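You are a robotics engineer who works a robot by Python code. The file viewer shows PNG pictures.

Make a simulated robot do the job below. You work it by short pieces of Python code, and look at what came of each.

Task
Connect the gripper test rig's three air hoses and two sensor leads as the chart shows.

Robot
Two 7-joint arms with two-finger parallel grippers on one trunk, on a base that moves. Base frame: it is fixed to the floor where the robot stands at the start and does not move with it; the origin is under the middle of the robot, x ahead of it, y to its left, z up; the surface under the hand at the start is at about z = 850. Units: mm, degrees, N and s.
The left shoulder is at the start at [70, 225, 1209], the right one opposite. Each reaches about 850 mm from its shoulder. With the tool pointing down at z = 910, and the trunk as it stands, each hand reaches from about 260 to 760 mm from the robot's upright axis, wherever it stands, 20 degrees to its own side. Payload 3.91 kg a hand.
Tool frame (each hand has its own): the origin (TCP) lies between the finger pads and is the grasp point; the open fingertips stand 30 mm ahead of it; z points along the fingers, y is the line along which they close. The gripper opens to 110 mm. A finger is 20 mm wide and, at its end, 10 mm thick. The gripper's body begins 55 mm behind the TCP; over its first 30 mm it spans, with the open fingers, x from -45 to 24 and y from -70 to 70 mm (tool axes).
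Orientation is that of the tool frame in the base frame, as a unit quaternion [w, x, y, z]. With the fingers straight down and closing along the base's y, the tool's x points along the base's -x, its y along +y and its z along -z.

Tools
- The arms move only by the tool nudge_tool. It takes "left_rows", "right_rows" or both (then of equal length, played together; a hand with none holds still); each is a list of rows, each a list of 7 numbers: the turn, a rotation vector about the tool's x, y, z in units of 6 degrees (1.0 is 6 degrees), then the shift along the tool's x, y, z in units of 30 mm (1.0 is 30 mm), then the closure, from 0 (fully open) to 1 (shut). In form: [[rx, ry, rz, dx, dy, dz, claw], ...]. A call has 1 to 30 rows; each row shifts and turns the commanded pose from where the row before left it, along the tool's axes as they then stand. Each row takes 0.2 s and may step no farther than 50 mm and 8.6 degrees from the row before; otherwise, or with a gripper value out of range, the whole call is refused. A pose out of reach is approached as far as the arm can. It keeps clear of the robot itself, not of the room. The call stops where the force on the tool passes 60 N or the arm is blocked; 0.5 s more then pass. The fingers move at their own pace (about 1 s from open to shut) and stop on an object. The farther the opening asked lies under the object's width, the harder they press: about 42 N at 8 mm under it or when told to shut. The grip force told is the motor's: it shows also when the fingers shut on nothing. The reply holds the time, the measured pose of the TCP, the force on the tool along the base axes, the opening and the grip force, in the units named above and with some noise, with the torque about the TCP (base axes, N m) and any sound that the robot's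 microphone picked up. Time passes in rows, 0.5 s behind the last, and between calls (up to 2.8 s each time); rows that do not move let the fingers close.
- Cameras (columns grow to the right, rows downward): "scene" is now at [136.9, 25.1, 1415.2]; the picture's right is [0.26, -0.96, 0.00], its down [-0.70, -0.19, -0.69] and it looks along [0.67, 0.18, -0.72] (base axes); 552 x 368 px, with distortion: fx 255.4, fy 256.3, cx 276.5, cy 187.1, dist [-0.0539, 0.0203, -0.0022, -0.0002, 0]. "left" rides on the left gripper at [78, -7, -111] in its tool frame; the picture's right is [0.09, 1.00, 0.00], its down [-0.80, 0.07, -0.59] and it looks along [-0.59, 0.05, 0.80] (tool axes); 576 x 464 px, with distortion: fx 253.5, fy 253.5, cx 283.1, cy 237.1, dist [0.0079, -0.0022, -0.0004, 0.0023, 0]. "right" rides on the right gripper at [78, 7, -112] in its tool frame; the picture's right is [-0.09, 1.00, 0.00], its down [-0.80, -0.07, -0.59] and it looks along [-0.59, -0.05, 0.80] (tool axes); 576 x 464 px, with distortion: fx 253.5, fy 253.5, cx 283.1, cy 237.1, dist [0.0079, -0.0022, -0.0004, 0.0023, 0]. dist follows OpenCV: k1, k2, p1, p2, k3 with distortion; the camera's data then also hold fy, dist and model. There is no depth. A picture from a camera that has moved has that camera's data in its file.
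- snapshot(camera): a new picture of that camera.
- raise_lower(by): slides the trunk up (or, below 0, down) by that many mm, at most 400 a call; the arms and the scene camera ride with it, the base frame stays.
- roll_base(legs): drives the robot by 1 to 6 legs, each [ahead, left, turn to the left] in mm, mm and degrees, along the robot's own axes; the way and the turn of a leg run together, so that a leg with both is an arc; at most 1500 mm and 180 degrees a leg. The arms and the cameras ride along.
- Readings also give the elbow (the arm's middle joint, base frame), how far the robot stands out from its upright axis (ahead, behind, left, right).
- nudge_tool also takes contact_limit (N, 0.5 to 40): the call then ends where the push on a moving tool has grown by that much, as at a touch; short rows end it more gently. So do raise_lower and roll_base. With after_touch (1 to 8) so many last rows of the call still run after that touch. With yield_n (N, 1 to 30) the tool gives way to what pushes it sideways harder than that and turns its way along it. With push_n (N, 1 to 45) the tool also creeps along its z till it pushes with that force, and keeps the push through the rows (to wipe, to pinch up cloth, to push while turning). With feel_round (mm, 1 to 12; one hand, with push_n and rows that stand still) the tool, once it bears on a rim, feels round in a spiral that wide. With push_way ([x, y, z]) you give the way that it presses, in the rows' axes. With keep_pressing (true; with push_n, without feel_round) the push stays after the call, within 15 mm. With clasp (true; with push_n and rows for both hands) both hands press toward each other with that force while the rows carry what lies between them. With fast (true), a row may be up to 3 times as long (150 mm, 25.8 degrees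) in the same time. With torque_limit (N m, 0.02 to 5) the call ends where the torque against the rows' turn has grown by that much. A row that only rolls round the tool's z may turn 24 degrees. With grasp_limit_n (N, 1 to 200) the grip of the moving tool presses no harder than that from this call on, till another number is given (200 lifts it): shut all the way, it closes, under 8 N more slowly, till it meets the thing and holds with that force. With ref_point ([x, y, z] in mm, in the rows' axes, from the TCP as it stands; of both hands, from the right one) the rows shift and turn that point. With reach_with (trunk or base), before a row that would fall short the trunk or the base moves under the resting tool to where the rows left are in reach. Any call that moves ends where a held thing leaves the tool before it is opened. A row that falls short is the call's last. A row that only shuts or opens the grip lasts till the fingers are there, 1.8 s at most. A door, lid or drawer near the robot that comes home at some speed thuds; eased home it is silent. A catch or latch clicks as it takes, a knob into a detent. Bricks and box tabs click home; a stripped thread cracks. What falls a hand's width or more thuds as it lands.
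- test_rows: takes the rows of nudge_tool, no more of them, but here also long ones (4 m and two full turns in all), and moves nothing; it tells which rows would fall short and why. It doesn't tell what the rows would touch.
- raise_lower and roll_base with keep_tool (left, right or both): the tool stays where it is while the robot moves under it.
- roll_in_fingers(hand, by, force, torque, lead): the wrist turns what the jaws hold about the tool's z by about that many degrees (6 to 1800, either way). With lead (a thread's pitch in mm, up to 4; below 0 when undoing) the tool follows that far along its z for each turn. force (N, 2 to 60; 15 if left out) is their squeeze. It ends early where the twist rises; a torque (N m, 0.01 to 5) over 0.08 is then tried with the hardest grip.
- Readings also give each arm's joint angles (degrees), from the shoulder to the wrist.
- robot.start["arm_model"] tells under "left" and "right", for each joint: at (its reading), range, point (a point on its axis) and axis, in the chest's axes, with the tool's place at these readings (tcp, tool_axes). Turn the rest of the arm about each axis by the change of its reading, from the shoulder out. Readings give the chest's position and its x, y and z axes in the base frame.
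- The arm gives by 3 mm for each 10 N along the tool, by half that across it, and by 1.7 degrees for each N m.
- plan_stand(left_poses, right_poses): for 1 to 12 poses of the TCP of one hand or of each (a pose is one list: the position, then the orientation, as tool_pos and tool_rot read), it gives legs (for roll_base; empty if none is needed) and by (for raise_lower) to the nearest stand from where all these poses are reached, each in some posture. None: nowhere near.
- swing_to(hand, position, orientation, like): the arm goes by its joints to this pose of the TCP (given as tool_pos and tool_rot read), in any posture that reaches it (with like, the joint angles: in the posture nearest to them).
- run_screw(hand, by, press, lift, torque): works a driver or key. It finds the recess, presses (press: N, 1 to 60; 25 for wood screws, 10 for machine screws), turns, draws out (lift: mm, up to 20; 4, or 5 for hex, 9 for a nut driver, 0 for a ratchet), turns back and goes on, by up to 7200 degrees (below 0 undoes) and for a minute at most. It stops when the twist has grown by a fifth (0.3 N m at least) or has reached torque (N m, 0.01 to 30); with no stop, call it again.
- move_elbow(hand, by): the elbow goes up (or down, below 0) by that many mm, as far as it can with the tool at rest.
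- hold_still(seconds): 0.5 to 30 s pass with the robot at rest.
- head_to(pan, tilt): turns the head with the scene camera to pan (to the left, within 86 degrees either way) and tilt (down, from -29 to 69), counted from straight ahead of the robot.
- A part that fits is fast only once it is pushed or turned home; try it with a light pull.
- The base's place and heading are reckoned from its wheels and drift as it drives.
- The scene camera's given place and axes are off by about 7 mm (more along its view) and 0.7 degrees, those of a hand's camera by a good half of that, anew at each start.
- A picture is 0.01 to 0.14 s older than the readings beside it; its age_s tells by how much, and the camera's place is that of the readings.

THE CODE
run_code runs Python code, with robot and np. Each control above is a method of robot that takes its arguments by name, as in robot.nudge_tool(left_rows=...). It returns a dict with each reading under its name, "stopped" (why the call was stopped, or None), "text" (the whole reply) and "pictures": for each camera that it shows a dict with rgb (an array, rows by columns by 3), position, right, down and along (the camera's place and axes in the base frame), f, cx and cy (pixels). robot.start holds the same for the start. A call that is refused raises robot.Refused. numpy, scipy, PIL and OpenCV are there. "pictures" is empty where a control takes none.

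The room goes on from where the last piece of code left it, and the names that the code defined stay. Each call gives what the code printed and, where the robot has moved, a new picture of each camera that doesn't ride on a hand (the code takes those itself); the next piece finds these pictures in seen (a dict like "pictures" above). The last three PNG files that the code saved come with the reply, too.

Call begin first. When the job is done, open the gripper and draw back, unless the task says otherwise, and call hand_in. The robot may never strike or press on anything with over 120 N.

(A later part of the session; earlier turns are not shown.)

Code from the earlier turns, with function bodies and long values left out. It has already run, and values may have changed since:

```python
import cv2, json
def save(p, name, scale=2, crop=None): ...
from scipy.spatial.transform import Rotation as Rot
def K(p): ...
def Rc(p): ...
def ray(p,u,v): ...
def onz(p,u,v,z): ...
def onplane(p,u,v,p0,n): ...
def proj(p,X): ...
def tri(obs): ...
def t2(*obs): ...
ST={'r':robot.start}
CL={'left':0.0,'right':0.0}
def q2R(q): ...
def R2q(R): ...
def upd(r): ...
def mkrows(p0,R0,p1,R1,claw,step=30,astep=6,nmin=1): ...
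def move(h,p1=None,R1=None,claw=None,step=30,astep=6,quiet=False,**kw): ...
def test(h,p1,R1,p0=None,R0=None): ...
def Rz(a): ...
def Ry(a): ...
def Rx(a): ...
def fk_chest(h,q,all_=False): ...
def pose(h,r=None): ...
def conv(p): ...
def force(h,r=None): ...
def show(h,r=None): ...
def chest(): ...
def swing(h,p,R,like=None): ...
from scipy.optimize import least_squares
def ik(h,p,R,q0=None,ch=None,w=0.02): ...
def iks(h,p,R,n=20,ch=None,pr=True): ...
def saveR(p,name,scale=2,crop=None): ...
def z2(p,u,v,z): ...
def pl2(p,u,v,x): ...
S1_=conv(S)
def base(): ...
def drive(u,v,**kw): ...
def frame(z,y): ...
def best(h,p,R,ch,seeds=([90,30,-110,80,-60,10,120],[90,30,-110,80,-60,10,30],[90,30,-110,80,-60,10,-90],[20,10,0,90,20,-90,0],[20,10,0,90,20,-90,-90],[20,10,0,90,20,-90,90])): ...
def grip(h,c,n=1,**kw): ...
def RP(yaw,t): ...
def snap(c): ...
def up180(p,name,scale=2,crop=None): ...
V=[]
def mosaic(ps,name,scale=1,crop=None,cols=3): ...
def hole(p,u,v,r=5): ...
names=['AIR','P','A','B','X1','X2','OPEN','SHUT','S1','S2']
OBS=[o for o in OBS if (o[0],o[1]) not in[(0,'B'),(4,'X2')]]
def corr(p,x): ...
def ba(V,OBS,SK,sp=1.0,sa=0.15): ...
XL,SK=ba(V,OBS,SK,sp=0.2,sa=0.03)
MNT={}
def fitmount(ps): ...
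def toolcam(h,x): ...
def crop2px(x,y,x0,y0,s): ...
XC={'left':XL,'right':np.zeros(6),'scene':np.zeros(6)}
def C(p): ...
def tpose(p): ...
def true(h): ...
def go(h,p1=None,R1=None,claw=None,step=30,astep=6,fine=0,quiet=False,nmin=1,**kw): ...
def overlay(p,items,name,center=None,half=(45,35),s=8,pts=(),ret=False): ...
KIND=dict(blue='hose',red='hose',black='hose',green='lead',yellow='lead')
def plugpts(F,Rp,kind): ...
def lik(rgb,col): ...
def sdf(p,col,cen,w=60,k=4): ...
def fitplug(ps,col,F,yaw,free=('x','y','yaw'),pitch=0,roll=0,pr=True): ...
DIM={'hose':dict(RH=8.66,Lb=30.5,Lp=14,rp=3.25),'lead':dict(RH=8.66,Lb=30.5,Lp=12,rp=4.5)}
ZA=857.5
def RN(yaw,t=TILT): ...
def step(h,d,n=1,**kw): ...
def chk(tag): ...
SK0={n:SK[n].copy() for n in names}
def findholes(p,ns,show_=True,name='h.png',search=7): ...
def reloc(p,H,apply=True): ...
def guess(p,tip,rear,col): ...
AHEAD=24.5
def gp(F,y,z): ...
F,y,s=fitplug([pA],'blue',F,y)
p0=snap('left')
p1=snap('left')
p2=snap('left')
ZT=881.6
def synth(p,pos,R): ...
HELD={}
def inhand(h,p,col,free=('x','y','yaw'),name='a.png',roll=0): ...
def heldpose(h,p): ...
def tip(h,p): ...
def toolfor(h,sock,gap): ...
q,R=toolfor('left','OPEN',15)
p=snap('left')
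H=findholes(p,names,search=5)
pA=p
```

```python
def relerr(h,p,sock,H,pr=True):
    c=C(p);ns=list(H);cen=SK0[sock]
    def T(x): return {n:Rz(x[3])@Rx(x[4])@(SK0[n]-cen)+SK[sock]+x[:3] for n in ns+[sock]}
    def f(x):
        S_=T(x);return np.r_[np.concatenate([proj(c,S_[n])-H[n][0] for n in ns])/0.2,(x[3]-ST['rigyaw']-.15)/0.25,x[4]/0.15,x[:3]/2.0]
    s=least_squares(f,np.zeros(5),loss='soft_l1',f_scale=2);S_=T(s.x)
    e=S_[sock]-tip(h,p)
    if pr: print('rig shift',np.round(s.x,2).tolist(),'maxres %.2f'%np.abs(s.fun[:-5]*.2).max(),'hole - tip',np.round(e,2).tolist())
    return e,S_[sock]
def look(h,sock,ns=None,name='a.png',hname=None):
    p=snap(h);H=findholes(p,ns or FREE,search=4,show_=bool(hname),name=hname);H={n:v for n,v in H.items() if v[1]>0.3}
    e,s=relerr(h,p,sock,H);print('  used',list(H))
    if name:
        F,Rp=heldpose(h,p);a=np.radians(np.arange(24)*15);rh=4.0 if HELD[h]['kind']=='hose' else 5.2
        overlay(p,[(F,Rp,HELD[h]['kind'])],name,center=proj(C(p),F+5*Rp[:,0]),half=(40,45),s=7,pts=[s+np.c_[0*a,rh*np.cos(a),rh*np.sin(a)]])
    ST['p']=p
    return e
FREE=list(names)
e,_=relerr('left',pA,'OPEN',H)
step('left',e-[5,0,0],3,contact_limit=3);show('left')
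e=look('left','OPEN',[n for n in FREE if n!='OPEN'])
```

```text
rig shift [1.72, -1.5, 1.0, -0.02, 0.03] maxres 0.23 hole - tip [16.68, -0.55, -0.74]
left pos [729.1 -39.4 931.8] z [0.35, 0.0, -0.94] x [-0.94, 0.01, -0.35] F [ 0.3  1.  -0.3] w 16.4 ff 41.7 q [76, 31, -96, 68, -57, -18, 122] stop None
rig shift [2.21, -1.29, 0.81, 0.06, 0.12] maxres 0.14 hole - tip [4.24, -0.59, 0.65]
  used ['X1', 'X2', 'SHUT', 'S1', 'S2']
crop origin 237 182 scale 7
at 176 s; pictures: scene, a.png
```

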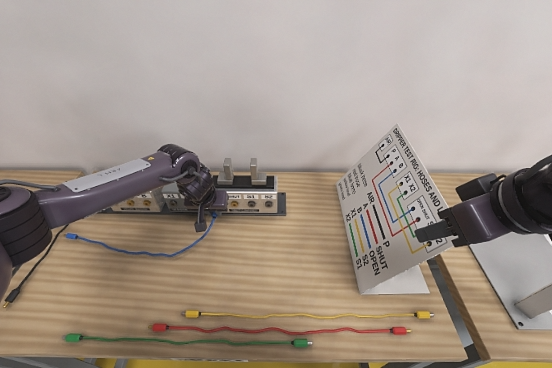

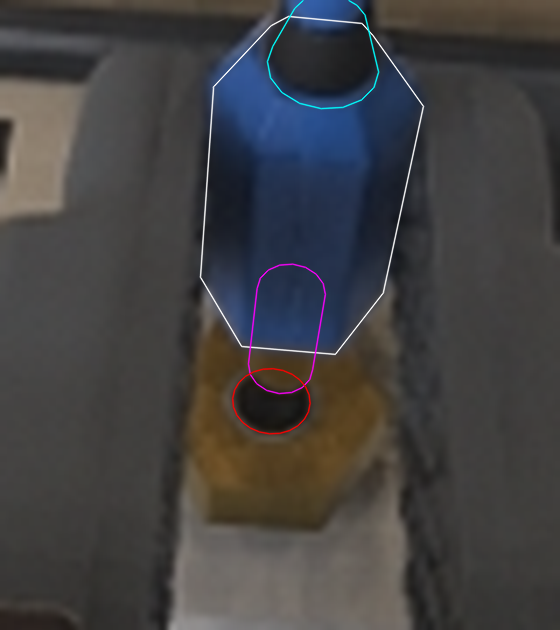

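```python
step('left',[2,e[1],e[2]],2,contact_limit=4)
e=look('left','OPEN',[n for n in FREE if n!='OPEN'],name=None)
r=step('left',[18,0,0],18,contact_limit=5);show('left');print(r['text'])
e=look('left','OPEN',[n for n in FREE if n!='OPEN'])
```

```text
rig shift [2.31, -1.58, 0.66, 0.12, 0.1] maxres 0.30 hole - tip [2.78, 0.05, 0.26]
  used ['X1', 'X2', 'SHUT', 'S1', 'S2']
left pos [734.9 -40.  934.6] z [0.35, 0.0, -0.94] x [-0.94, 0.01, -0.35] F [0.  0.1 1.8] w 16.4 ff 42.1 q [78, 30, -98, 67, -57, -16, 123] stop stopped in row 7 (left hand): the force on the tool changed by as much as was asked; the commanded pose now lies on the row's line, as far along as the tool got
time: 178.3
left_tool_pos: [709.6, 195.3, 934.6]
left_tool_rot: [0.174, -0.155, 0.972, 0.03]
left_force: [0.0, 0.1, 1.8]
left_ft_torque: [0.01, -0.08, -0.02]
left_grip_width: 16.4
left_finger_force: 42.1
left_joint angles: [78.5, 30.2, -97.9, 67.1, -56.6, -15.7, 123.1]
left_elbow: [360.9, 251.6, 1268.4]
right_tool_pos: [592.5, -315.4, 1221.5]
right_tool_rot: [0.202, -0.325, 0.921, 0.073]
right_force: [-0.5, 0.5, -0.2]
right_ft_torque: [0.0, 0.0, 0.0]
right_grip_width: 43.8
right_finger_force: 0.1
right_joint angles: [165.0, 81.8, -129.0, 143.7, -84.5, 17.6, 133.3]
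right_elbow: [426.9, -653.0, 1376.1]
left joints allow a turn about the tool's z of: [320.0, -210.0]
trunk travel left (down, up): [-819.0, 121.0]
robot x, y, heading: [163.5, -192.9, 19.4]
stands out: [666.0, 265.0, 430.0, 590.0]
chest position: [167.1, -192.8, 1323.4]
chest axes: [[0.9446, 0.3283, -0.0035], [-0.3283, 0.9446, 0.0008], [0.0036, 0.0004, 1.0]]
head pan, tilt: [0.0, 45.1]
stopped in row 7 (left hand): the force on the tool changed by as much as was asked; the commanded pose now lies on the row's line, as far along as the tool got
rig shift [1.39, 0.37, -0.09, -0.03, 0.12] maxres 0.20 hole - tip [-1.45, 0.18, -1.09]
  used ['X1', 'X2', 'SHUT', 'S1', 'S2']
crop origin 237 182 scale 7
at 178 s; pictures: scene, a.png
```

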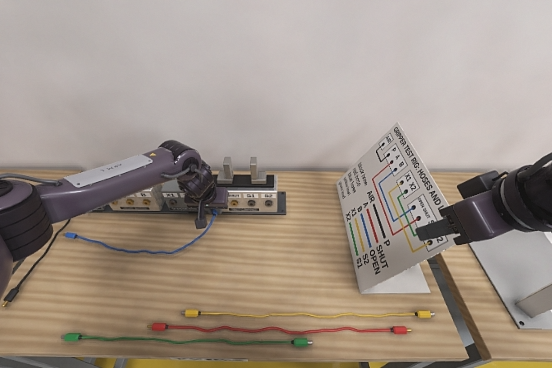

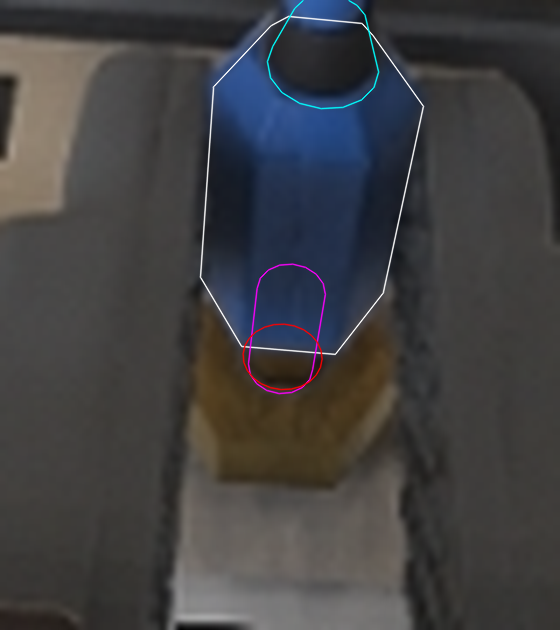

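```python
def push(h,n,feel=None,rows=3):
    R=pose(h)[1];w=R.T@Rz(ST['rigyaw'])[:,0]
    kw=dict(push_n=n,push_way=[float(a) for a in w])
    if feel: kw['feel_round']=feel
    r=upd(robot.nudge_tool(**{h+'_rows':[[0,0,0,0,0,0,float(CL[h])]]*rows},**kw));show(h)
    print('   >>',[l for l in r['text'].split('\n') if ':' not in l[:32] or l.startswith('sound')]);return r
r=push('left',15,2)
print(r.keys())
e=look('left','OPEN',[n for n in FREE if n!='OPEN'])
```

```text
left pos [746.4 -40.5 935.8] z [0.27, -0.0, -0.96] x [-0.96, 0.01, -0.27] F [-3.4 -0.5  3. ] w 16.4 ff 41.9 q [79, 25, -97, 57, -61, -10, 120] stop stopped in row 3 (left hand): it sank and bears again, or is held from two sides; the commanded pose is now the measured one
   >> ["left joints allow a turn about the tool's z of: [320.0, -230.0]", 'the left tool went since the first touch: [8.0, 2.7, 2.6]']
dict_keys(['stopped', 'text', 'time', 'left_tool_pos', 'left_tool_rot', 'left_force', 'left_mean force', 'left_ft_torque', 'left_grip_width', 'left_finger_force', 'left_joint angles', 'left_elbow', 'right_tool_pos', 'right_tool_rot', 'right_force', 'right_mean force', 'right_ft_torque', 'right_grip_width', 'right_finger_force', 'right_joint angles', 'right_elbow', "left joints allow a turn about the tool's z of", 'the left tool went since the first touch', 'trunk travel left (down, up)', 'robot x, y, heading', 'stands out', 'chest position', 'chest axes', 'head pan, tilt', 'stopped in row 3 (left hand)', 'pictures'])
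rig shift [2.48, -0.76, 0.57, 0.08, 0.13] maxres 0.45 hole - tip [-10.72, 0.2, -0.88]
  used ['X1', 'X2', 'SHUT', 'S1', 'S2']
crop origin 237 182 scale 7
at 182 s; pictures: scene, a.png
```

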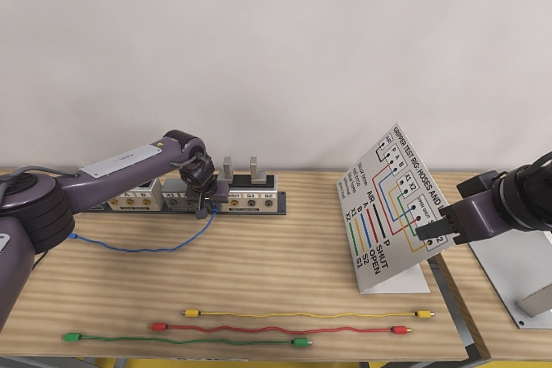

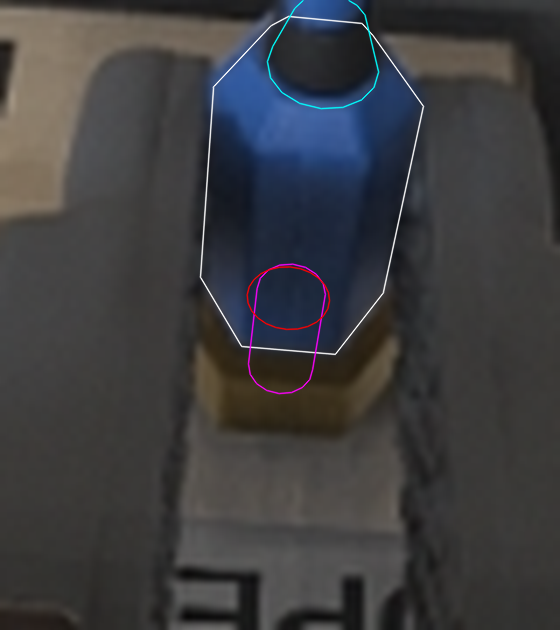

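```python
def level(h,frac=1.0,n=4):
    p=snap(h);a,R=tpose(p);Rt=RN(ST['rigyaw'])
    rv=np.degrees(Rot.from_matrix(R.T@Rt).as_rotvec())*frac
    ref=HELD[h]['F']+HELD[h]['R'][:,0]*8
    r=upd(robot.nudge_tool(**{h+'_rows':[[*[float(x) for x in rv/6/n],0,0,0,float(CL[h])]]*n},ref_point=[float(x) for x in ref],contact_limit=10));show(h);return r
level('left')
e=look('left','OPEN',[n for n in FREE if n!='OPEN'],name=None)
r=step('left',[8,0,0],10,contact_limit=22);show('left');print(r['left_ft_torque'])
e=look('left','OPEN',[n for n in FREE if n!='OPEN'])
```

```text
left pos [745.1 -40.2 933.9] z [0.34, -0.0, -0.94] x [-0.94, -0.0, -0.34] F [-3.3  0.   0.6] w 16.4 ff 42.3 q [78, 28, -97, 63, -57, -14, 122] stop None
rig shift [1.84, -0.11, 0.28, 0.2, 0.11] maxres 0.37 hole - tip [-10.77, 0.14, -1.16]
  used ['X1', 'X2', 'SHUT', 'S1', 'S2']
left pos [747.2 -40.1 933.9] z [0.33, -0.01, -0.94] x [-0.94, 0.0, -0.33] F [-15.6  -1.3   3.8] w 16.4 ff 42.4 q [78, 27, -97, 60, -57, -13, 120] stop None
   >> heard: snap
[-0.1, 0.19, -0.02]
rig shift [2.03, -0.69, 0.23, 0.16, 0.18] maxres 0.42 hole - tip [-12.85, 0.15, -1.11]
  used ['X1', 'X2', 'SHUT', 'S1', 'S2']
crop origin 237 182 scale 7
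at 186 s; pictures: scene, a.png
```

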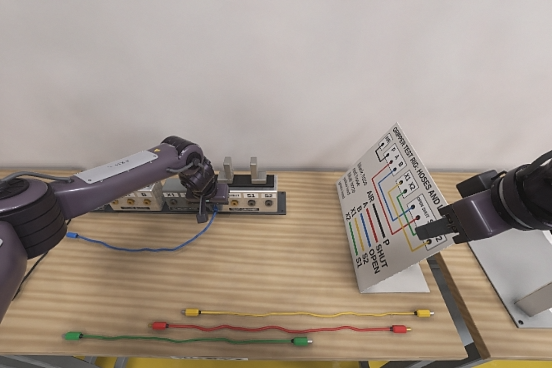

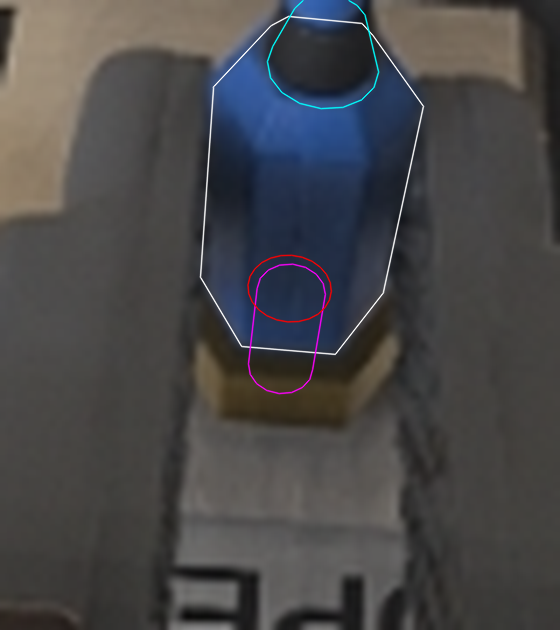

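```python
def F_(h):
    upd(robot.hold_still(seconds=0.5));return force(h)
def pulltest(h,sock,target=5):
    ns=[n for n in FREE if n!=sock]
    for i in range(12):
        f=F_(h)
        if f[0]>target-1: break
        d=min(3,max(0.7,(target-f[0])*0.25));r=step(h,[-d,0,0],2)
        if 'heard' in r: print('heard',r['heard'])
        if i>5 and f[0]<2 and f[0]>-2: break
    print('pull',f);e=look(h,sock,ns,name=None)
    return f,e
f,e=pulltest('left','OPEN')
```

```text
pull [ 4.9 -0.6 -0.1]
rig shift [1.51, 0.47, 0.09, 0.11, 0.08] maxres 0.36 hole - tip [-12.91, 0.18, -1.06]
  used ['X1', 'X2', 'SHUT', 'S1', 'S2']
at 192 s; pictures: scene
```

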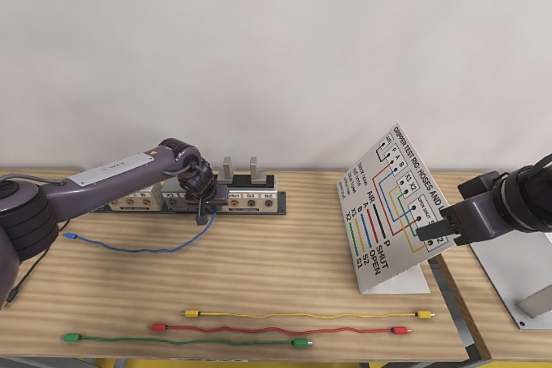

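```python
def release(h,sock):
    step(h,[2.0,0,0],2);print('before opening',F_(h))
    grip(h,0.70,1)
    a,R=pose(h);go(h,a-R[:,2]*45+[-8,0,0],R,step=10,contact_limit=5)
    FREE.remove(sock)
release('left','OPEN')
go('left',[715,-10,985],RN(-45,15),claw=0.3)
p=snap('left');save(p,'a.png',2,(50,0,526,300))
```

```text
before opening [ 2.7 -0.5  2.8]
left pos [745.9 -40.4 934.1] z [0.35, -0.01, -0.94] x [-0.94, -0.0, -0.35] F [-0.7  0.   0. ] w 33.3 ff 0.0 q [78, 29, -96, 63, -57, -15, 121] stop None
left pos [720.5 -39.7 975.2] z [0.35, -0.01, -0.94] x [-0.94, -0.0, -0.35] F [ 0.5  0.5 -0.3] w 33.3 ff 0.0 q [81, 35, -94, 75, -63, -18, 126] stop None
    true [720.  -38.7 975.6] target [722.4 -40.1 976.3]
left pos [717.8 -10.7 983.9] z [0.18, -0.18, -0.97] x [-0.68, 0.68, -0.25] F [-0.4  0.3  0.1] w 76.9 ff 0.1 q [86, 36, -101, 67, -62, 6, 77] stop None
    true [718.2 -10.6 983.4] target [715. -10. 985.]
at 199 s; pictures: scene, a.png
```

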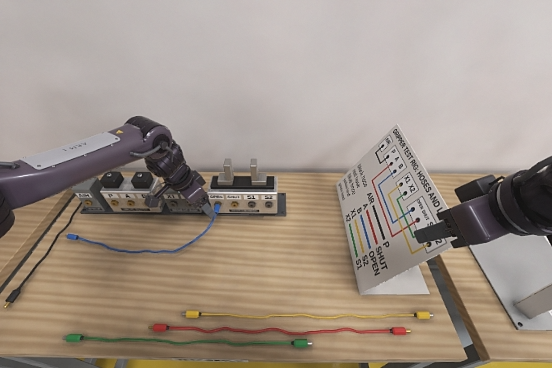

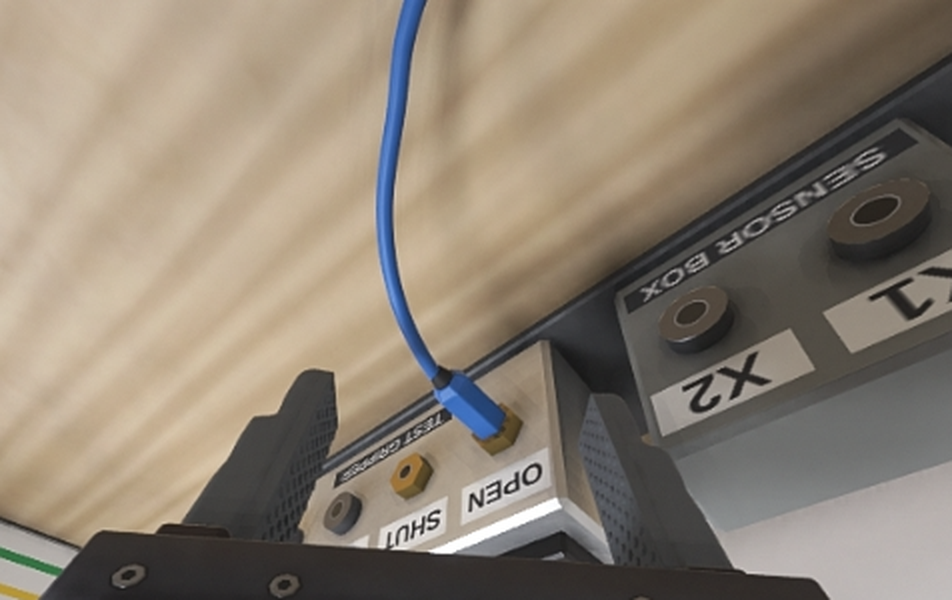

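```python
go('left',[560,100,1150],RN(-20,20),claw=0.5)
for uv in[(385,688),(437,685),(828,683),(880,686)]: print('leg foot',z2(S1_,*uv,0))
print('base front',[z2(S1_,550,726,zz) for zz in(150,250,350)])
print(ST['r']['stands out'])
S5=snap('scene');print('blue L',onz(S5,66,236,ZA),onz(S5,79,238,ZA))
```

```text
left pos [ 558.3  102.8 1149.9] z [0.33, -0.11, -0.94] x [-0.88, 0.33, -0.34] F [ 0.9 -0.1  0.3] w 54.6 ff 0.1 q [99, 79, -85, 116, -82, 1, 107] stop None
    true [ 557.7  101.6 1150.7] target [ 560.  100. 1150.]
leg foot [375.6 613.6   0. ]
leg foot [385.4 470.8   0. ]
leg foot [ 388.5 -617.1    0. ]
leg foot [ 379.2 -761.1    0. ]
base front [array([279.4, 156.8, 150. ]), array([270.9, 156.3, 250. ]), array([262.4, 155.9, 350. ])]
[500.0, 265.0, 584.0, 589.0]
blue L [677.  452.  857.5] [670.6 404.7 857.5]
at 202 s; pictures: scene
```

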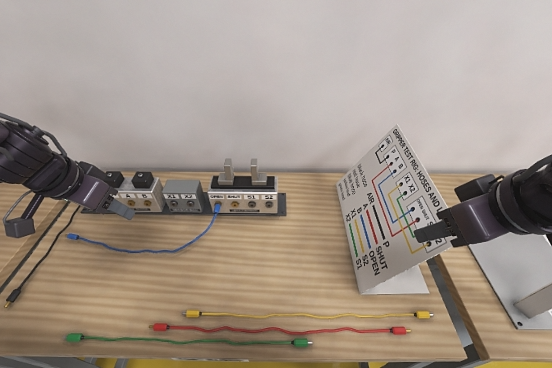

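```python
def drive(u,v,**kw):
    b=base();d=Rz(b[2]).T@np.array([u-b[0],v-b[1],0])
    r=upd(robot.roll_base(legs=[[float(d[0]),float(d[1]),0]],**kw));print('base',base(),r['stopped']);return r
drive(75,370)
MNT['right']=(np.array([78.4,6.6,-111.6]),np.diag([1,-1,1])@MNT['left'][1]@np.diag([-1,1,1]))
print(np.round(MNT['right'][1].T,3).tolist())
show('right');show('left')
r=test('right',[600,200,1050],RN(20,20))
```

```text
base [ 79.6 373.3   0.1] None
[[-0.088, 0.996, 0.001], [-0.801, -0.07, -0.595], [-0.593, -0.053, 0.804]]
right pos [ 445.1  117.6 1222.2] z [0.39, 0.14, -0.91] x [-0.85, -0.31, -0.42] F [-0.3 -0.4 -0.4] w 43.8 ff 0.0 q [164, 82, -130, 144, -84, 16, 133] stop None
left pos [ 548.9  703.7 1152.6] z [0.32, -0.12, -0.94] x [-0.88, 0.34, -0.34] F [-1.1  0.2  0.5] w 54.6 ff 0.1 q [99, 79, -85, 116, -82, 1, 107] stop None
every row is in reach
at 206 s; pictures: scene
```

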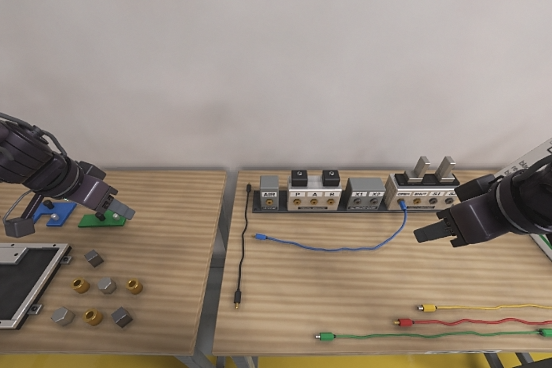

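```python
go('right',[600,200,1050],RN(20,20),claw=0.0)
VR=[]
for pp,R in[([680,250,955],RN(0,20)),([690,180,960],RN(50,30)),([685,300,950],RN(-15,45)),([690,280,960],RN(60,25)),([690,130,965],RN(5,40)),([660,230,1000],RN(20,25))]:
    go('right',pp,R,quiet=True);show('right');VR.append(snap('right'))
mosaic(VR,'m.png',1,(0,0,576,320),2)
```

```text
right pos [ 601.5  202.6 1052.3] z [0.33, 0.11, -0.94] x [-0.88, -0.32, -0.35] F [0.3 0.1 0.5] w 110.1 ff 0.0 q [112, 45, -124, 110, -53, -6, 133] stop None
    true [ 601.6  201.5 1052.3] target [ 600.  200. 1050.]
right pos [679.9 252.6 956.4] z [0.34, 0.0, -0.94] x [-0.94, -0.0, -0.34] F [0.4 0.3 0.8] w 110.1 ff 0.1 q [93, 24, -119, 81, -52, -10, 148] stop None
right pos [689.4 179.4 959.9] z [0.32, 0.38, -0.87] x [-0.56, -0.67, -0.49] F [0.9 0.7 0.1] w 110.1 ff 0.1 q [94, 43, -124, 82, -29, 10, 85] stop None
right pos [684.4 298.9 950.8] z [0.68, -0.18, -0.7] x [-0.68, 0.18, -0.71] F [-0.5  0.2  0.1] w 110.1 ff 0.1 q [72, 20, -98, 83, -54, -58, 154] stop None
right pos [690.4 282.  959.2] z [0.21, 0.37, -0.91] x [-0.46, -0.78, -0.42] F [-0.4 -0.5 -0.1] w 110.1 ff 0.0 q [92, 28, -118, 76, -38, 12, 84] stop None
right pos [690.6 129.2 966.1] z [0.64, 0.06, -0.77] x [-0.76, -0.06, -0.64] F [ 0.6 -0.6  0. ] w 110.1 ff 0.1 q [85, 54, -112, 96, -29, -27, 116] stop None
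right pos [ 661.3  231.7 1001. ] z [0.4, 0.14, -0.91] x [-0.85, -0.31, -0.42] F [-1.   0.5  0. ] w 110.1 ff 0.0 q [90, 41, -107, 95, -52, -15, 121] stop None
at 223 s; pictures: scene, m.png
```

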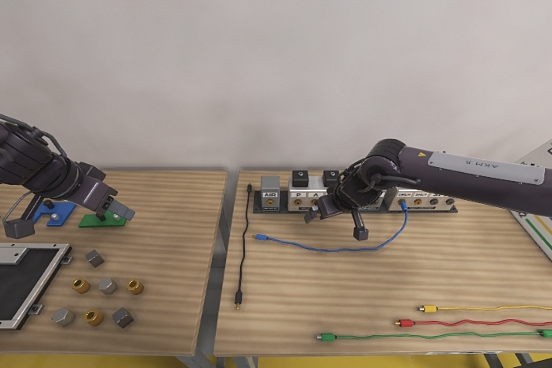

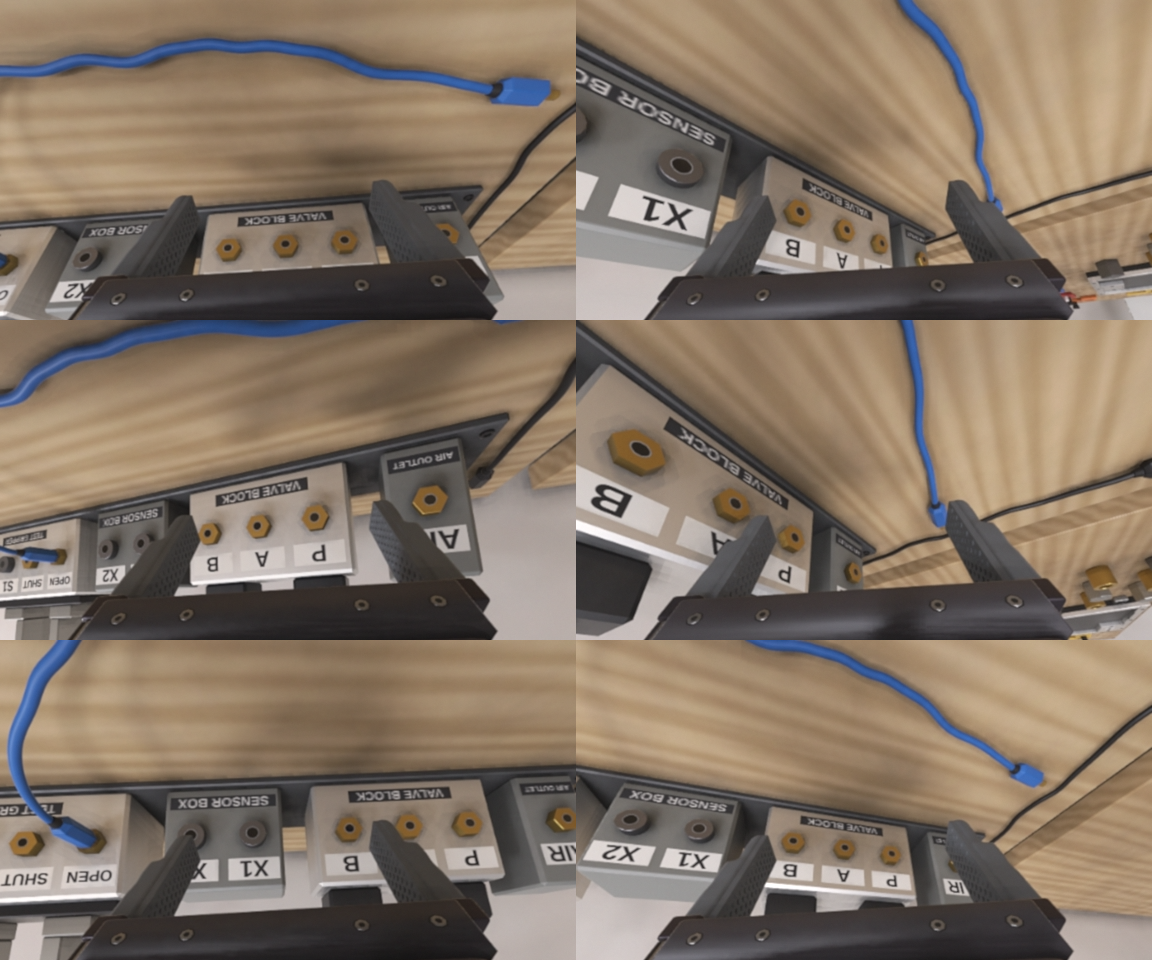

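```python
SK0={n:np.array([770.3,v,908.7]) for n,v in zip(names,[394.9,304.9,249.9,194.9,106.9,51.9,-38.1,-93.1,-148.1,-203.1])}
annR={0:dict(X2=(85,257),B=(228,247),A=(286,243),P=(344,239)),1:dict(X1=(106,165),B=(224,211),A=(270,229),P=(306,243)),2:dict(X2=(108,230),X1=(144,223),B=(209,213),A=(259,205),P=(316,195),AIR=(430,179)),3:dict(B=(64,130),A=(160,184),P=(219,217)),4:dict(SHUT=(22,202),X1=(252,191),B=(349,188),P=(470,182),AIR=(567,178)),5:dict(X2=(54,180),X1=(123,188),B=(218,201),A=(269,207),P=(316,213))}
OR=[];tiles=[]
for i,d in annR.items():
    for n,(u,v) in d.items():
        h=hole(VR[i],u,v,r=6 if (i,n) in[(1,'X1'),(3,'B')] else 4)
        if h is None: continue
        OR.append((i,n,h))
        t=cv2.getRectSubPix(VR[i]['rgb'],(25,25),h);t=cv2.resize(t,None,fx=4,fy=4,interpolation=cv2.INTER_CUBIC);cv2.drawMarker(t,(50,50),(255,0,0),0,10,1);tiles.append(t)
mosaic(tiles,'m.png',1,None,9)
def ba2(V,OBS,sp=0.6,sa=0.06):
    cen=np.array([770.3,100,908.7])
    def T(x): return {n:Rz(x[9])@Rx(x[10])@(SK0[n]-cen)+cen+x[6:9] for n in names}
    def f(x):
        S_=T(x);e=x[11:].reshape(-1,6);cams=[corr(corr(p,x[:6]),e[i]) for i,p in enumerate(V)]
        return np.r_[np.concatenate([(proj(cams[i],S_[n])-h)/0.2 for i,n,h in OBS]),x[:3]/3,x[3:6]/0.4,x[8]/1.0,x[10]/.1,(e[:,:3]/sp).ravel(),(e[:,3:]/sa).ravel()]
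    s=least_squares(f,np.zeros(11+6*len(V)),loss='soft_l1',f_scale=2);x=s.x;Cv=np.linalg.inv(s.jac.T@s.jac)
    print('ext',np.round(x[:6],2).tolist(),'sd',np.round(np.sqrt(np.diag(Cv))[:6],2).tolist(),'rig',np.round(x[6:11],2).tolist(),'rms',np.sqrt(np.mean(s.fun[:2*len(OBS)]**2))*.2)
    return x[:6],T(x),x[9]
xl,_,_=ba2(V,OBS)
XC['right'],S_,ry=ba2(VR,OR);SK.update(S_);ST['rigyaw']=ry
print(fitmount(VR)[0]);print('cam in tool',toolcam('right',XC['right'])['position'],toolcam('left',xl)['position'],toolcam('left',XL)['position'])
def reloc(p,H,apply=True):
    c=C(p);ns=list(H);cen=np.mean([SK0[n] for n in ns],0)
    def T(x): return {n:Rz(x[3])@(SK0[n]-cen)+cen+x[:3] for n in names}
    def f(x):
        S_=T(x);return np.r_[np.concatenate([proj(c,S_[n])-H[n][0] for n in ns])/0.25,x[2]/0.7,x[3]/0.5,x[:2]/20]
    s=least_squares(f,np.zeros(4),loss='soft_l1',f_scale=2);print('rig offset',np.round(s.x,2).tolist(),'res px',np.round(s.fun[:-4]*.25,2).tolist())
    if apply: SK.update(T(s.x));ST['rigyaw']=s.x[3]
    return s.x
def relerr(h,p,sock,H,pr=True):
    c=C(p);ns=list(H);cen=SK0[sock]
    def T(x): return {n:Rz(x[3])@Rx(x[4])@(SK0[n]-cen)+SK[sock]+x[:3] for n in ns+[sock]}
    def f(x):
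        S_=T(x);return np.r_[np.concatenate([proj(c,S_[n])-H[n][0] for n in ns])/0.2,(x[3]-ST['rigyaw'])/0.25,x[4]/0.15,x[:3]/2.0]
    s=least_squares(f,np.zeros(5),loss='soft_l1',f_scale=2);S_=T(s.x)
    e=S_[sock]-tip(h,p)
    if pr: print('rig shift',np.round(s.x,2).tolist(),'maxres %.2f'%np.abs(s.fun[:-5]*.2).max(),'hole - tip',np.round(e,2).tolist())
    return e,S_[sock]
F,y=guess(VR[0],(560,93),(490,91),'blue');F,y,s=fitplug([VR[0],VR[5]],'blue',F,y,('x','y','z','yaw'))
overlay(VR[5],[(F,Rz(y),'hose')],'a.png',s=5)
```

```text
ext [2.92, -0.93, 0.74, -0.05, -0.13, -0.21] sd [0.64, 0.81, 0.55, 0.1, 0.07, 0.07] rig [-0.06, -0.36, 0.16, 0.16, 0.02] rms 0.07686531535697094
ext [1.18, -0.13, -2.2, -0.33, -0.19, -0.13] sd [0.78, 0.94, 0.65, 0.11, 0.16, 0.11] rig [-1.08, -2.06, -0.23, 0.01, -0.01] rms 0.11455109503259267
[  78.7    6.5 -110.9]
cam in tool [  79.7    7.9 -113.3] [  79.    -3.7 -110.3] [  79.1   -3.5 -110. ]
blue {'x': 673.97, 'y': 430.43, 'z': 861.04, 'yaw': 79.91} med res 0.35 px
crop origin 410 101 scale 5
at 223 s; pictures: m.png, a.png
```

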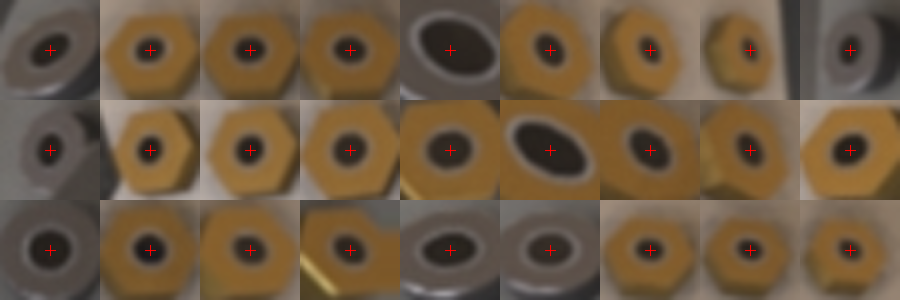

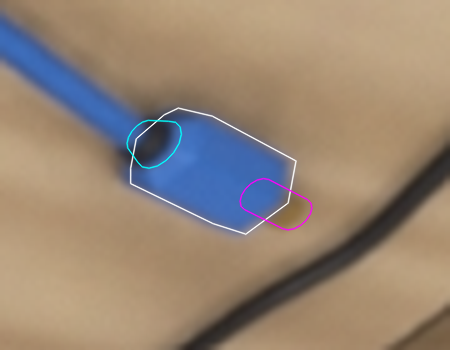

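```python
def hover(h,col,F,y,claw=0.68,name='a.png'):
    F=np.array([F[0],F[1],ZA])
    go(h,gp(F,y,935),RN(y),claw=claw,quiet=True)
    p=snap(h);F,y,s=fitplug([p],col,F,y)
    go(h,gp(F,y,905),RN(y),step=15,contact_limit=4)
    p=snap(h);F,y,s=fitplug([p],col,F,y)
    overlay(p,[(F,Rz(y),KIND[col])],name,half=(80,60),s=4)
    return F,y
def take(h,col,F,y,name='a.png'):
    go(h,gp(F,y,887),RN(y),step=6,contact_limit=4,quiet=True)
    r=step(h,[0,0,-9],9,contact_limit=2.5);print('touch',r['stopped'] is not None,true(h)[0])
    p0=snap(h)
    grip(h,1.0,1)
    r=step(h,[0,0,30],3);show(h)
    p2=snap(h)
    inhand(h,p2,col,name=name)
go('right',[660,380,970],RN(70),claw=0.68,quiet=True)
F,y=hover('right','blue',[676,433],80)
```

```text
blue {'x': 676.77, 'y': 432.04, 'yaw': 79.77} med res 0.26 px
right pos [671.9 408.  907.3] z [0.06, 0.33, -0.94] x [-0.16, -0.93, -0.34] F [-0.5 -0.3 -0.1] w 35.3 ff 0.0 q [83, 3, -118, 53, -43, 18, 69] stop None
    true [670.7 408.  906.6] target [672.4 407.9 905. ]
blue {'x': 676.18, 'y': 433.43, 'yaw': 79.77} med res 0.31 px
crop origin 201 128 scale 4
at 229 s; pictures: scene, a.png
```

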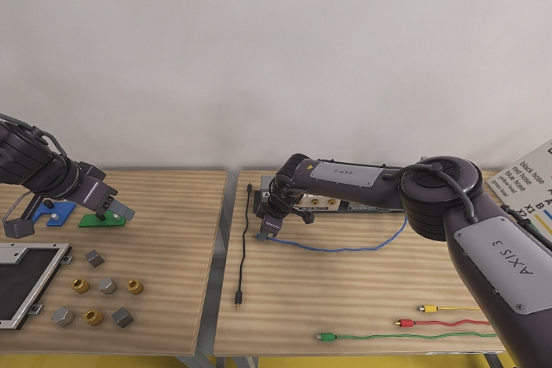

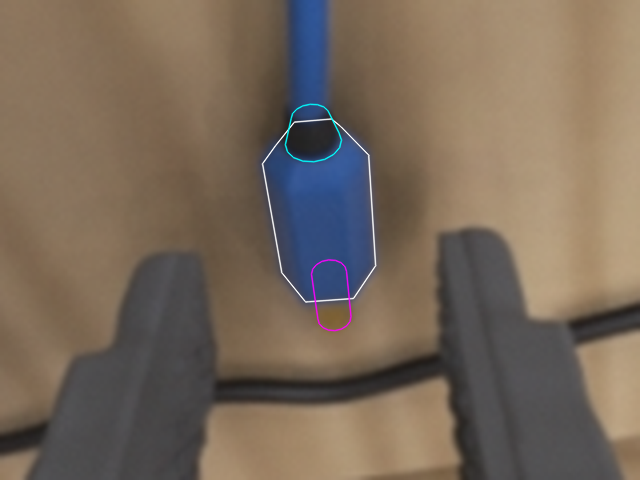

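```python
take('right','blue',F,y)
def approach(h,sock):
    q,R=toolfor(h,sock,45);go(h,q,R,step=20,astep=4,quiet=True)
    q,R=toolfor(h,sock,14);go(h,q,R,step=10,contact_limit=4)
    p=snap(h);save(p,'b.png',2,(50,100,526,300));H=findholes(p,FREE,search=6);H={n:v for n,v in H.items() if v[1]>0.3}
    e,_=relerr(h,p,sock,H);return e
if 14<ST['r']['right_grip_width']<18:
    go('right',[650,320,945],RN(45),step=20,astep=4)
    e=approach('right','B')
```

```text
touch True [674.  408.5 881.2]
right pos [674.9 408.4 882.1] z [0.06, 0.33, -0.94] x [-0.16, -0.93, -0.34] F [-1.1 -0.1  1.7] w 16.3 ff 42.0 q [79, 0, -119, 47, -42, 20, 67] stop None
right pos [674.8 410.9 912. ] z [0.06, 0.33, -0.94] x [-0.16, -0.93, -0.34] F [-0.3  0.2  0.1] w 16.3 ff 42.1 q [83, 3, -117, 52, -44, 19, 68] stop None
blue {'x': 24.45, 'y': -1.9, 'yaw': -3.37} med res 0.61 px
crop origin 241 169 scale 7
right pos [647.5 320.2 945.9] z [0.24, 0.25, -0.94] x [-0.66, -0.66, -0.35] F [-0.2 -0.   0.2] w 16.3 ff 41.8 q [85, 26, -108, 82, -49, -6, 100] stop None
    true [648.6 319.1 945. ] target [650. 320. 945.]
right pos [717.5 196.3 933.9] z [0.34, -0.0, -0.94] x [-0.94, 0.0, -0.34] F [ 0.1 -0.  -0.2] w 16.3 ff 42.2 q [81, 29, -103, 69, -55, -14, 129] stop None
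    true [716.6 194.5 934. ] target [716.8 195.6 932.5]
rig shift [-1.03, -1.53, 1.0, 0.1, -0.05] maxres 0.26 hole - tip [13.14, -0.48, -0.52]
at 242 s; pictures: scene, a.png, b.png, h.png
```

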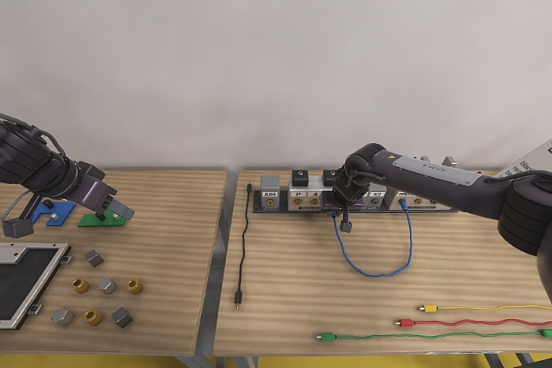

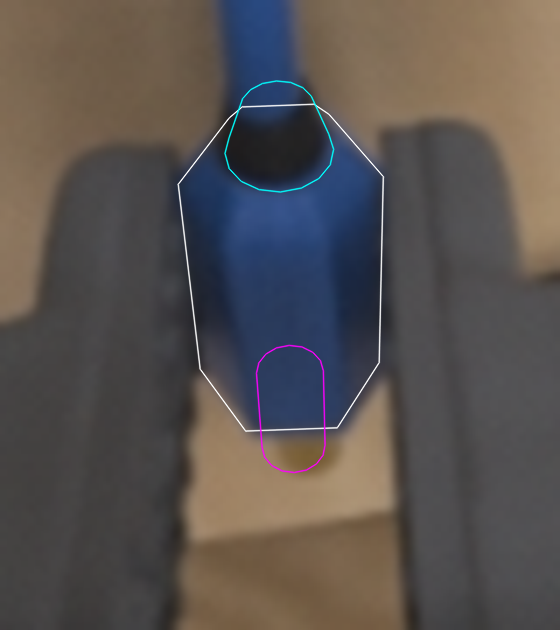

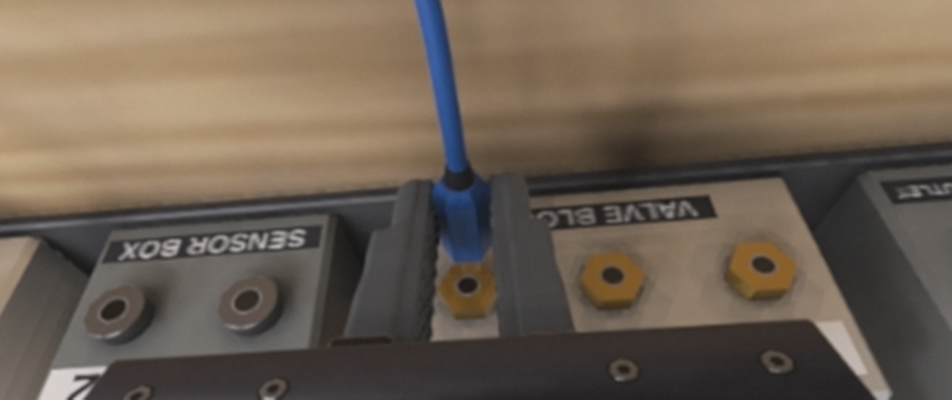

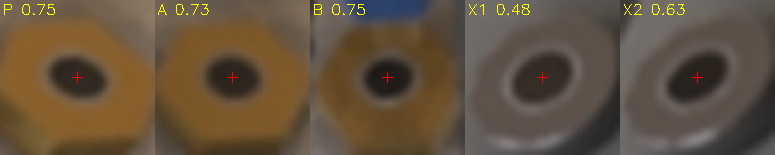

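```python
def sethand(h,x,y,z=ZA,yaw=0):
    HELD[h]['F']=RN(0).T@(np.array([x,y,z])-[0,0,ZT]);HELD[h]['R']=RN(0).T@Rz(yaw)
sethand('right',24.6,-1.1)
ZB={'left':1.1,'right':0.0}
def align(h,sock,gap=3,its=3):
    ns=[n for n in FREE if n!=sock]
    for i in range(its):
        e=look(h,sock,ns,name=None)+[0,0,ZB[h]]
        if abs(e[0]-gap)<1.6 and np.hypot(e[1],e[2])<0.45: break
        step(h,e-[gap,0,0],3,contact_limit=3)
    return look(h,sock,ns)
e=align('right','B')
r=step('right',[14,e[1],e[2]+ZB['right']],14,contact_limit=5);show('right');print(r['right_ft_torque'])
e=look('right','B',[n for n in FREE if n!='B'],name='b.png')
```

```text
rig shift [-0.98, -1.41, 1.01, 0.02, -0.09] maxres 0.18 hole - tip [13.01, -1.98, -0.51]
  used ['P', 'A', 'X1', 'X2']
rig shift [-0.86, 0.01, -0.46, 0.04, -0.05] maxres 0.13 hole - tip [4.08, -0.16, 1.83]
  used ['P', 'A', 'X1', 'X2']
rig shift [-0.63, 1.27, -0.49, -0.02, 0.07] maxres 0.07 hole - tip [2.13, 0.03, -0.63]
  used ['P', 'A', 'X1', 'X2']
rig shift [0.19, 0.12, -0.97, -0.04, 0.0] maxres 0.14 hole - tip [2.97, -0.05, -0.7]
  used ['P', 'A', 'X1', 'X2']
crop origin 243 180 scale 7
right pos [731.2 193.7 933.9] z [0.34, -0.0, -0.94] x [-0.94, 0.0, -0.34] F [-0.2 -0.6 -1.1] w 16.3 ff 41.9 q [81, 28, -103, 65, -54, -12, 126] stop stopped in row 6 (right hand): the force on the tool changed by as much as was asked; the commanded pose now lies on the row's line, as far along as the tool got
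[0.01, -0.01, 0.05]
rig shift [-0.41, -0.72, -0.02, -0.11, -0.01] maxres 0.16 hole - tip [-0.89, 0.37, -0.37]
  used ['P', 'A', 'X1', 'X2']
crop origin 243 180 scale 7
at 246 s; pictures: scene, a.png, b.png
```

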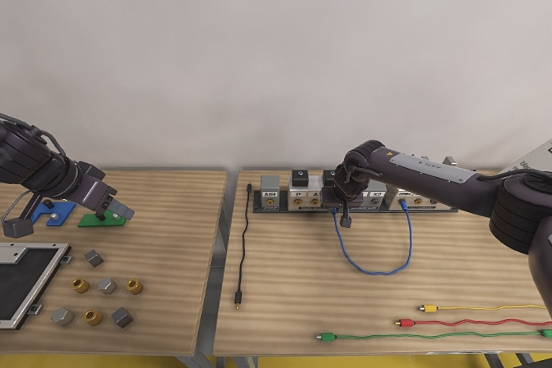

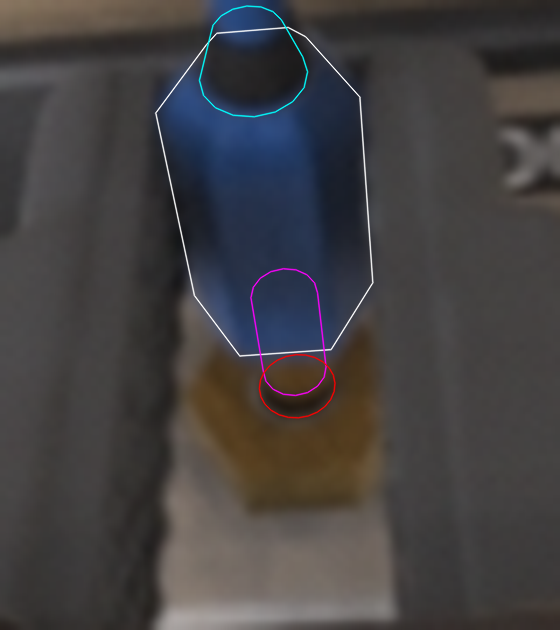

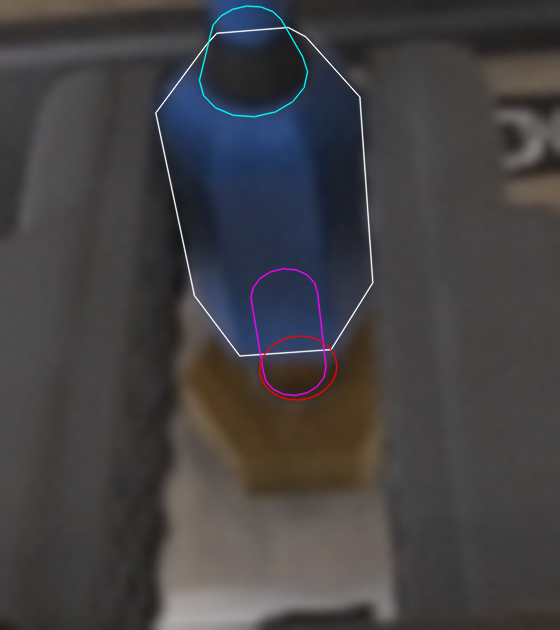

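```python
def seat(h,sock,n=12):
    ns=[n_ for n_ in FREE if n_!=sock]
    r=push(h,n,2);e=look(h,sock,ns,name=None)
    if e[0]>-5: print('NOT IN');return False
    level(h);e=look(h,sock,ns,name=None)
    r=step(h,[9,0,0],10,contact_limit=22);show(h)
    e=look(h,sock,ns)
    return True
seat('right','B')
```

```text
right pos [739.3 194.6 934.1] z [0.32, -0.01, -0.95] x [-0.95, 0.0, -0.32] F [-4.8  0.1  2.2] w 16.3 ff 42.1 q [80, 25, -102, 60, -56, -11, 124] stop stopped in row 3 (right hand): it sank and bears again, or is held from two sides; the commanded pose is now the measured one
   >> ["right joints allow a turn about the tool's z of: [210.0, -320.0]", 'the right tool went since the first touch: [4.8, 1.8, 0.5]']
rig shift [-0.82, 0.25, -0.62, -0.02, 0.02] maxres 0.10 hole - tip [-8.63, 0.3, -0.25]
  used ['P', 'A', 'X1', 'X2']
right pos [738.6 194.8 933.3] z [0.35, -0.0, -0.94] x [-0.94, 0.0, -0.35] F [-2.2 -0.8  1.8] w 16.3 ff 42.1 q [80, 26, -102, 62, -54, -12, 125] stop None
rig shift [0.54, 0.01, 0.03, 0.1, 0.06] maxres 0.12 hole - tip [-8.55, 0.33, -0.37]
  used ['P', 'A', 'X1', 'X2']
right pos [743.1 194.7 933.8] z [0.34, -0.0, -0.94] x [-0.94, 0.0, -0.34] F [-11.7  -0.5   3.8] w 16.3 ff 41.2 q [80, 24, -102, 58, -55, -11, 123] stop None
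   >> heard: snap
rig shift [-0.47, 0.09, 0.49, -0.05, -0.04] maxres 0.13 hole - tip [-12.85, 0.38, -0.36]
  used ['P', 'A', 'X1', 'X2']
crop origin 243 180 scale 7
at 258 s; pictures: scene, a.png
```

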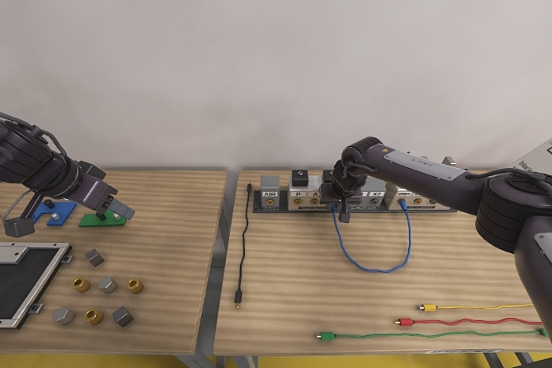

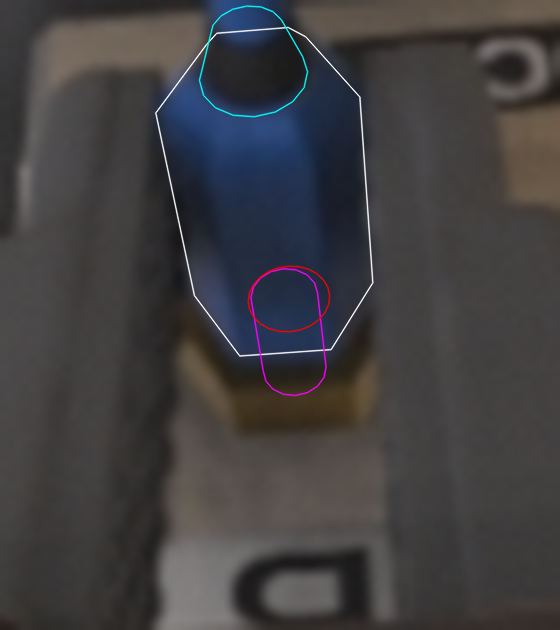

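```python
f,e=pulltest('right','B')
if f[0]>3.5 and e[0]<-12:
    release('right','B')
    go('right',[715,165,990],RN(45,15),claw=0.3,quiet=True)
    p=snap('right');save(p,'a.png',2,(50,0,526,300))
    go('right',[560,60,1020],RN(70),claw=0.5,quiet=True)
    go('right',[455,-40,960],RN(90),claw=0.5)
    pA=snap('right');save(pA,'b.png',2,(50,0,526,300))
```

```text
pull [6.7 0.2 0.7]
rig shift [-1.9, -0.38, 0.75, -0.11, -0.08] maxres 0.16 hole - tip [-12.73, 0.37, -0.51]
  used ['P', 'A', 'X1', 'X2']
before opening [ 3.4 -1.8  1. ]
right pos [742.2 195.3 931.6] z [0.34, 0.0, -0.94] x [-0.94, -0.0, -0.34] F [1.3 0.5 0.2] w 33.5 ff 0.0 q [80, 25, -102, 60, -55, -12, 124] stop None
right pos [718.9 194.3 976.7] z [0.34, 0.0, -0.94] x [-0.94, -0.0, -0.34] F [ 0.3  0.4 -0.1] w 33.5 ff 0.1 q [83, 32, -99, 72, -61, -15, 128] stop None
    true [719.  194.1 973.9] target [718.8 195.2 973.9]
right pos [455.  -39.1 958.7] z [0.0, 0.35, -0.94] x [-0.0, -0.94, -0.35] F [-0.3  0.3 -0.3] w 55.0 ff 0.0 q [89, 87, -112, 99, -63, 16, 12] stop None
    true [453.9 -40.  957.7] target [455. -40. 960.]
at 273 s; pictures: scene, a.png, b.png
```

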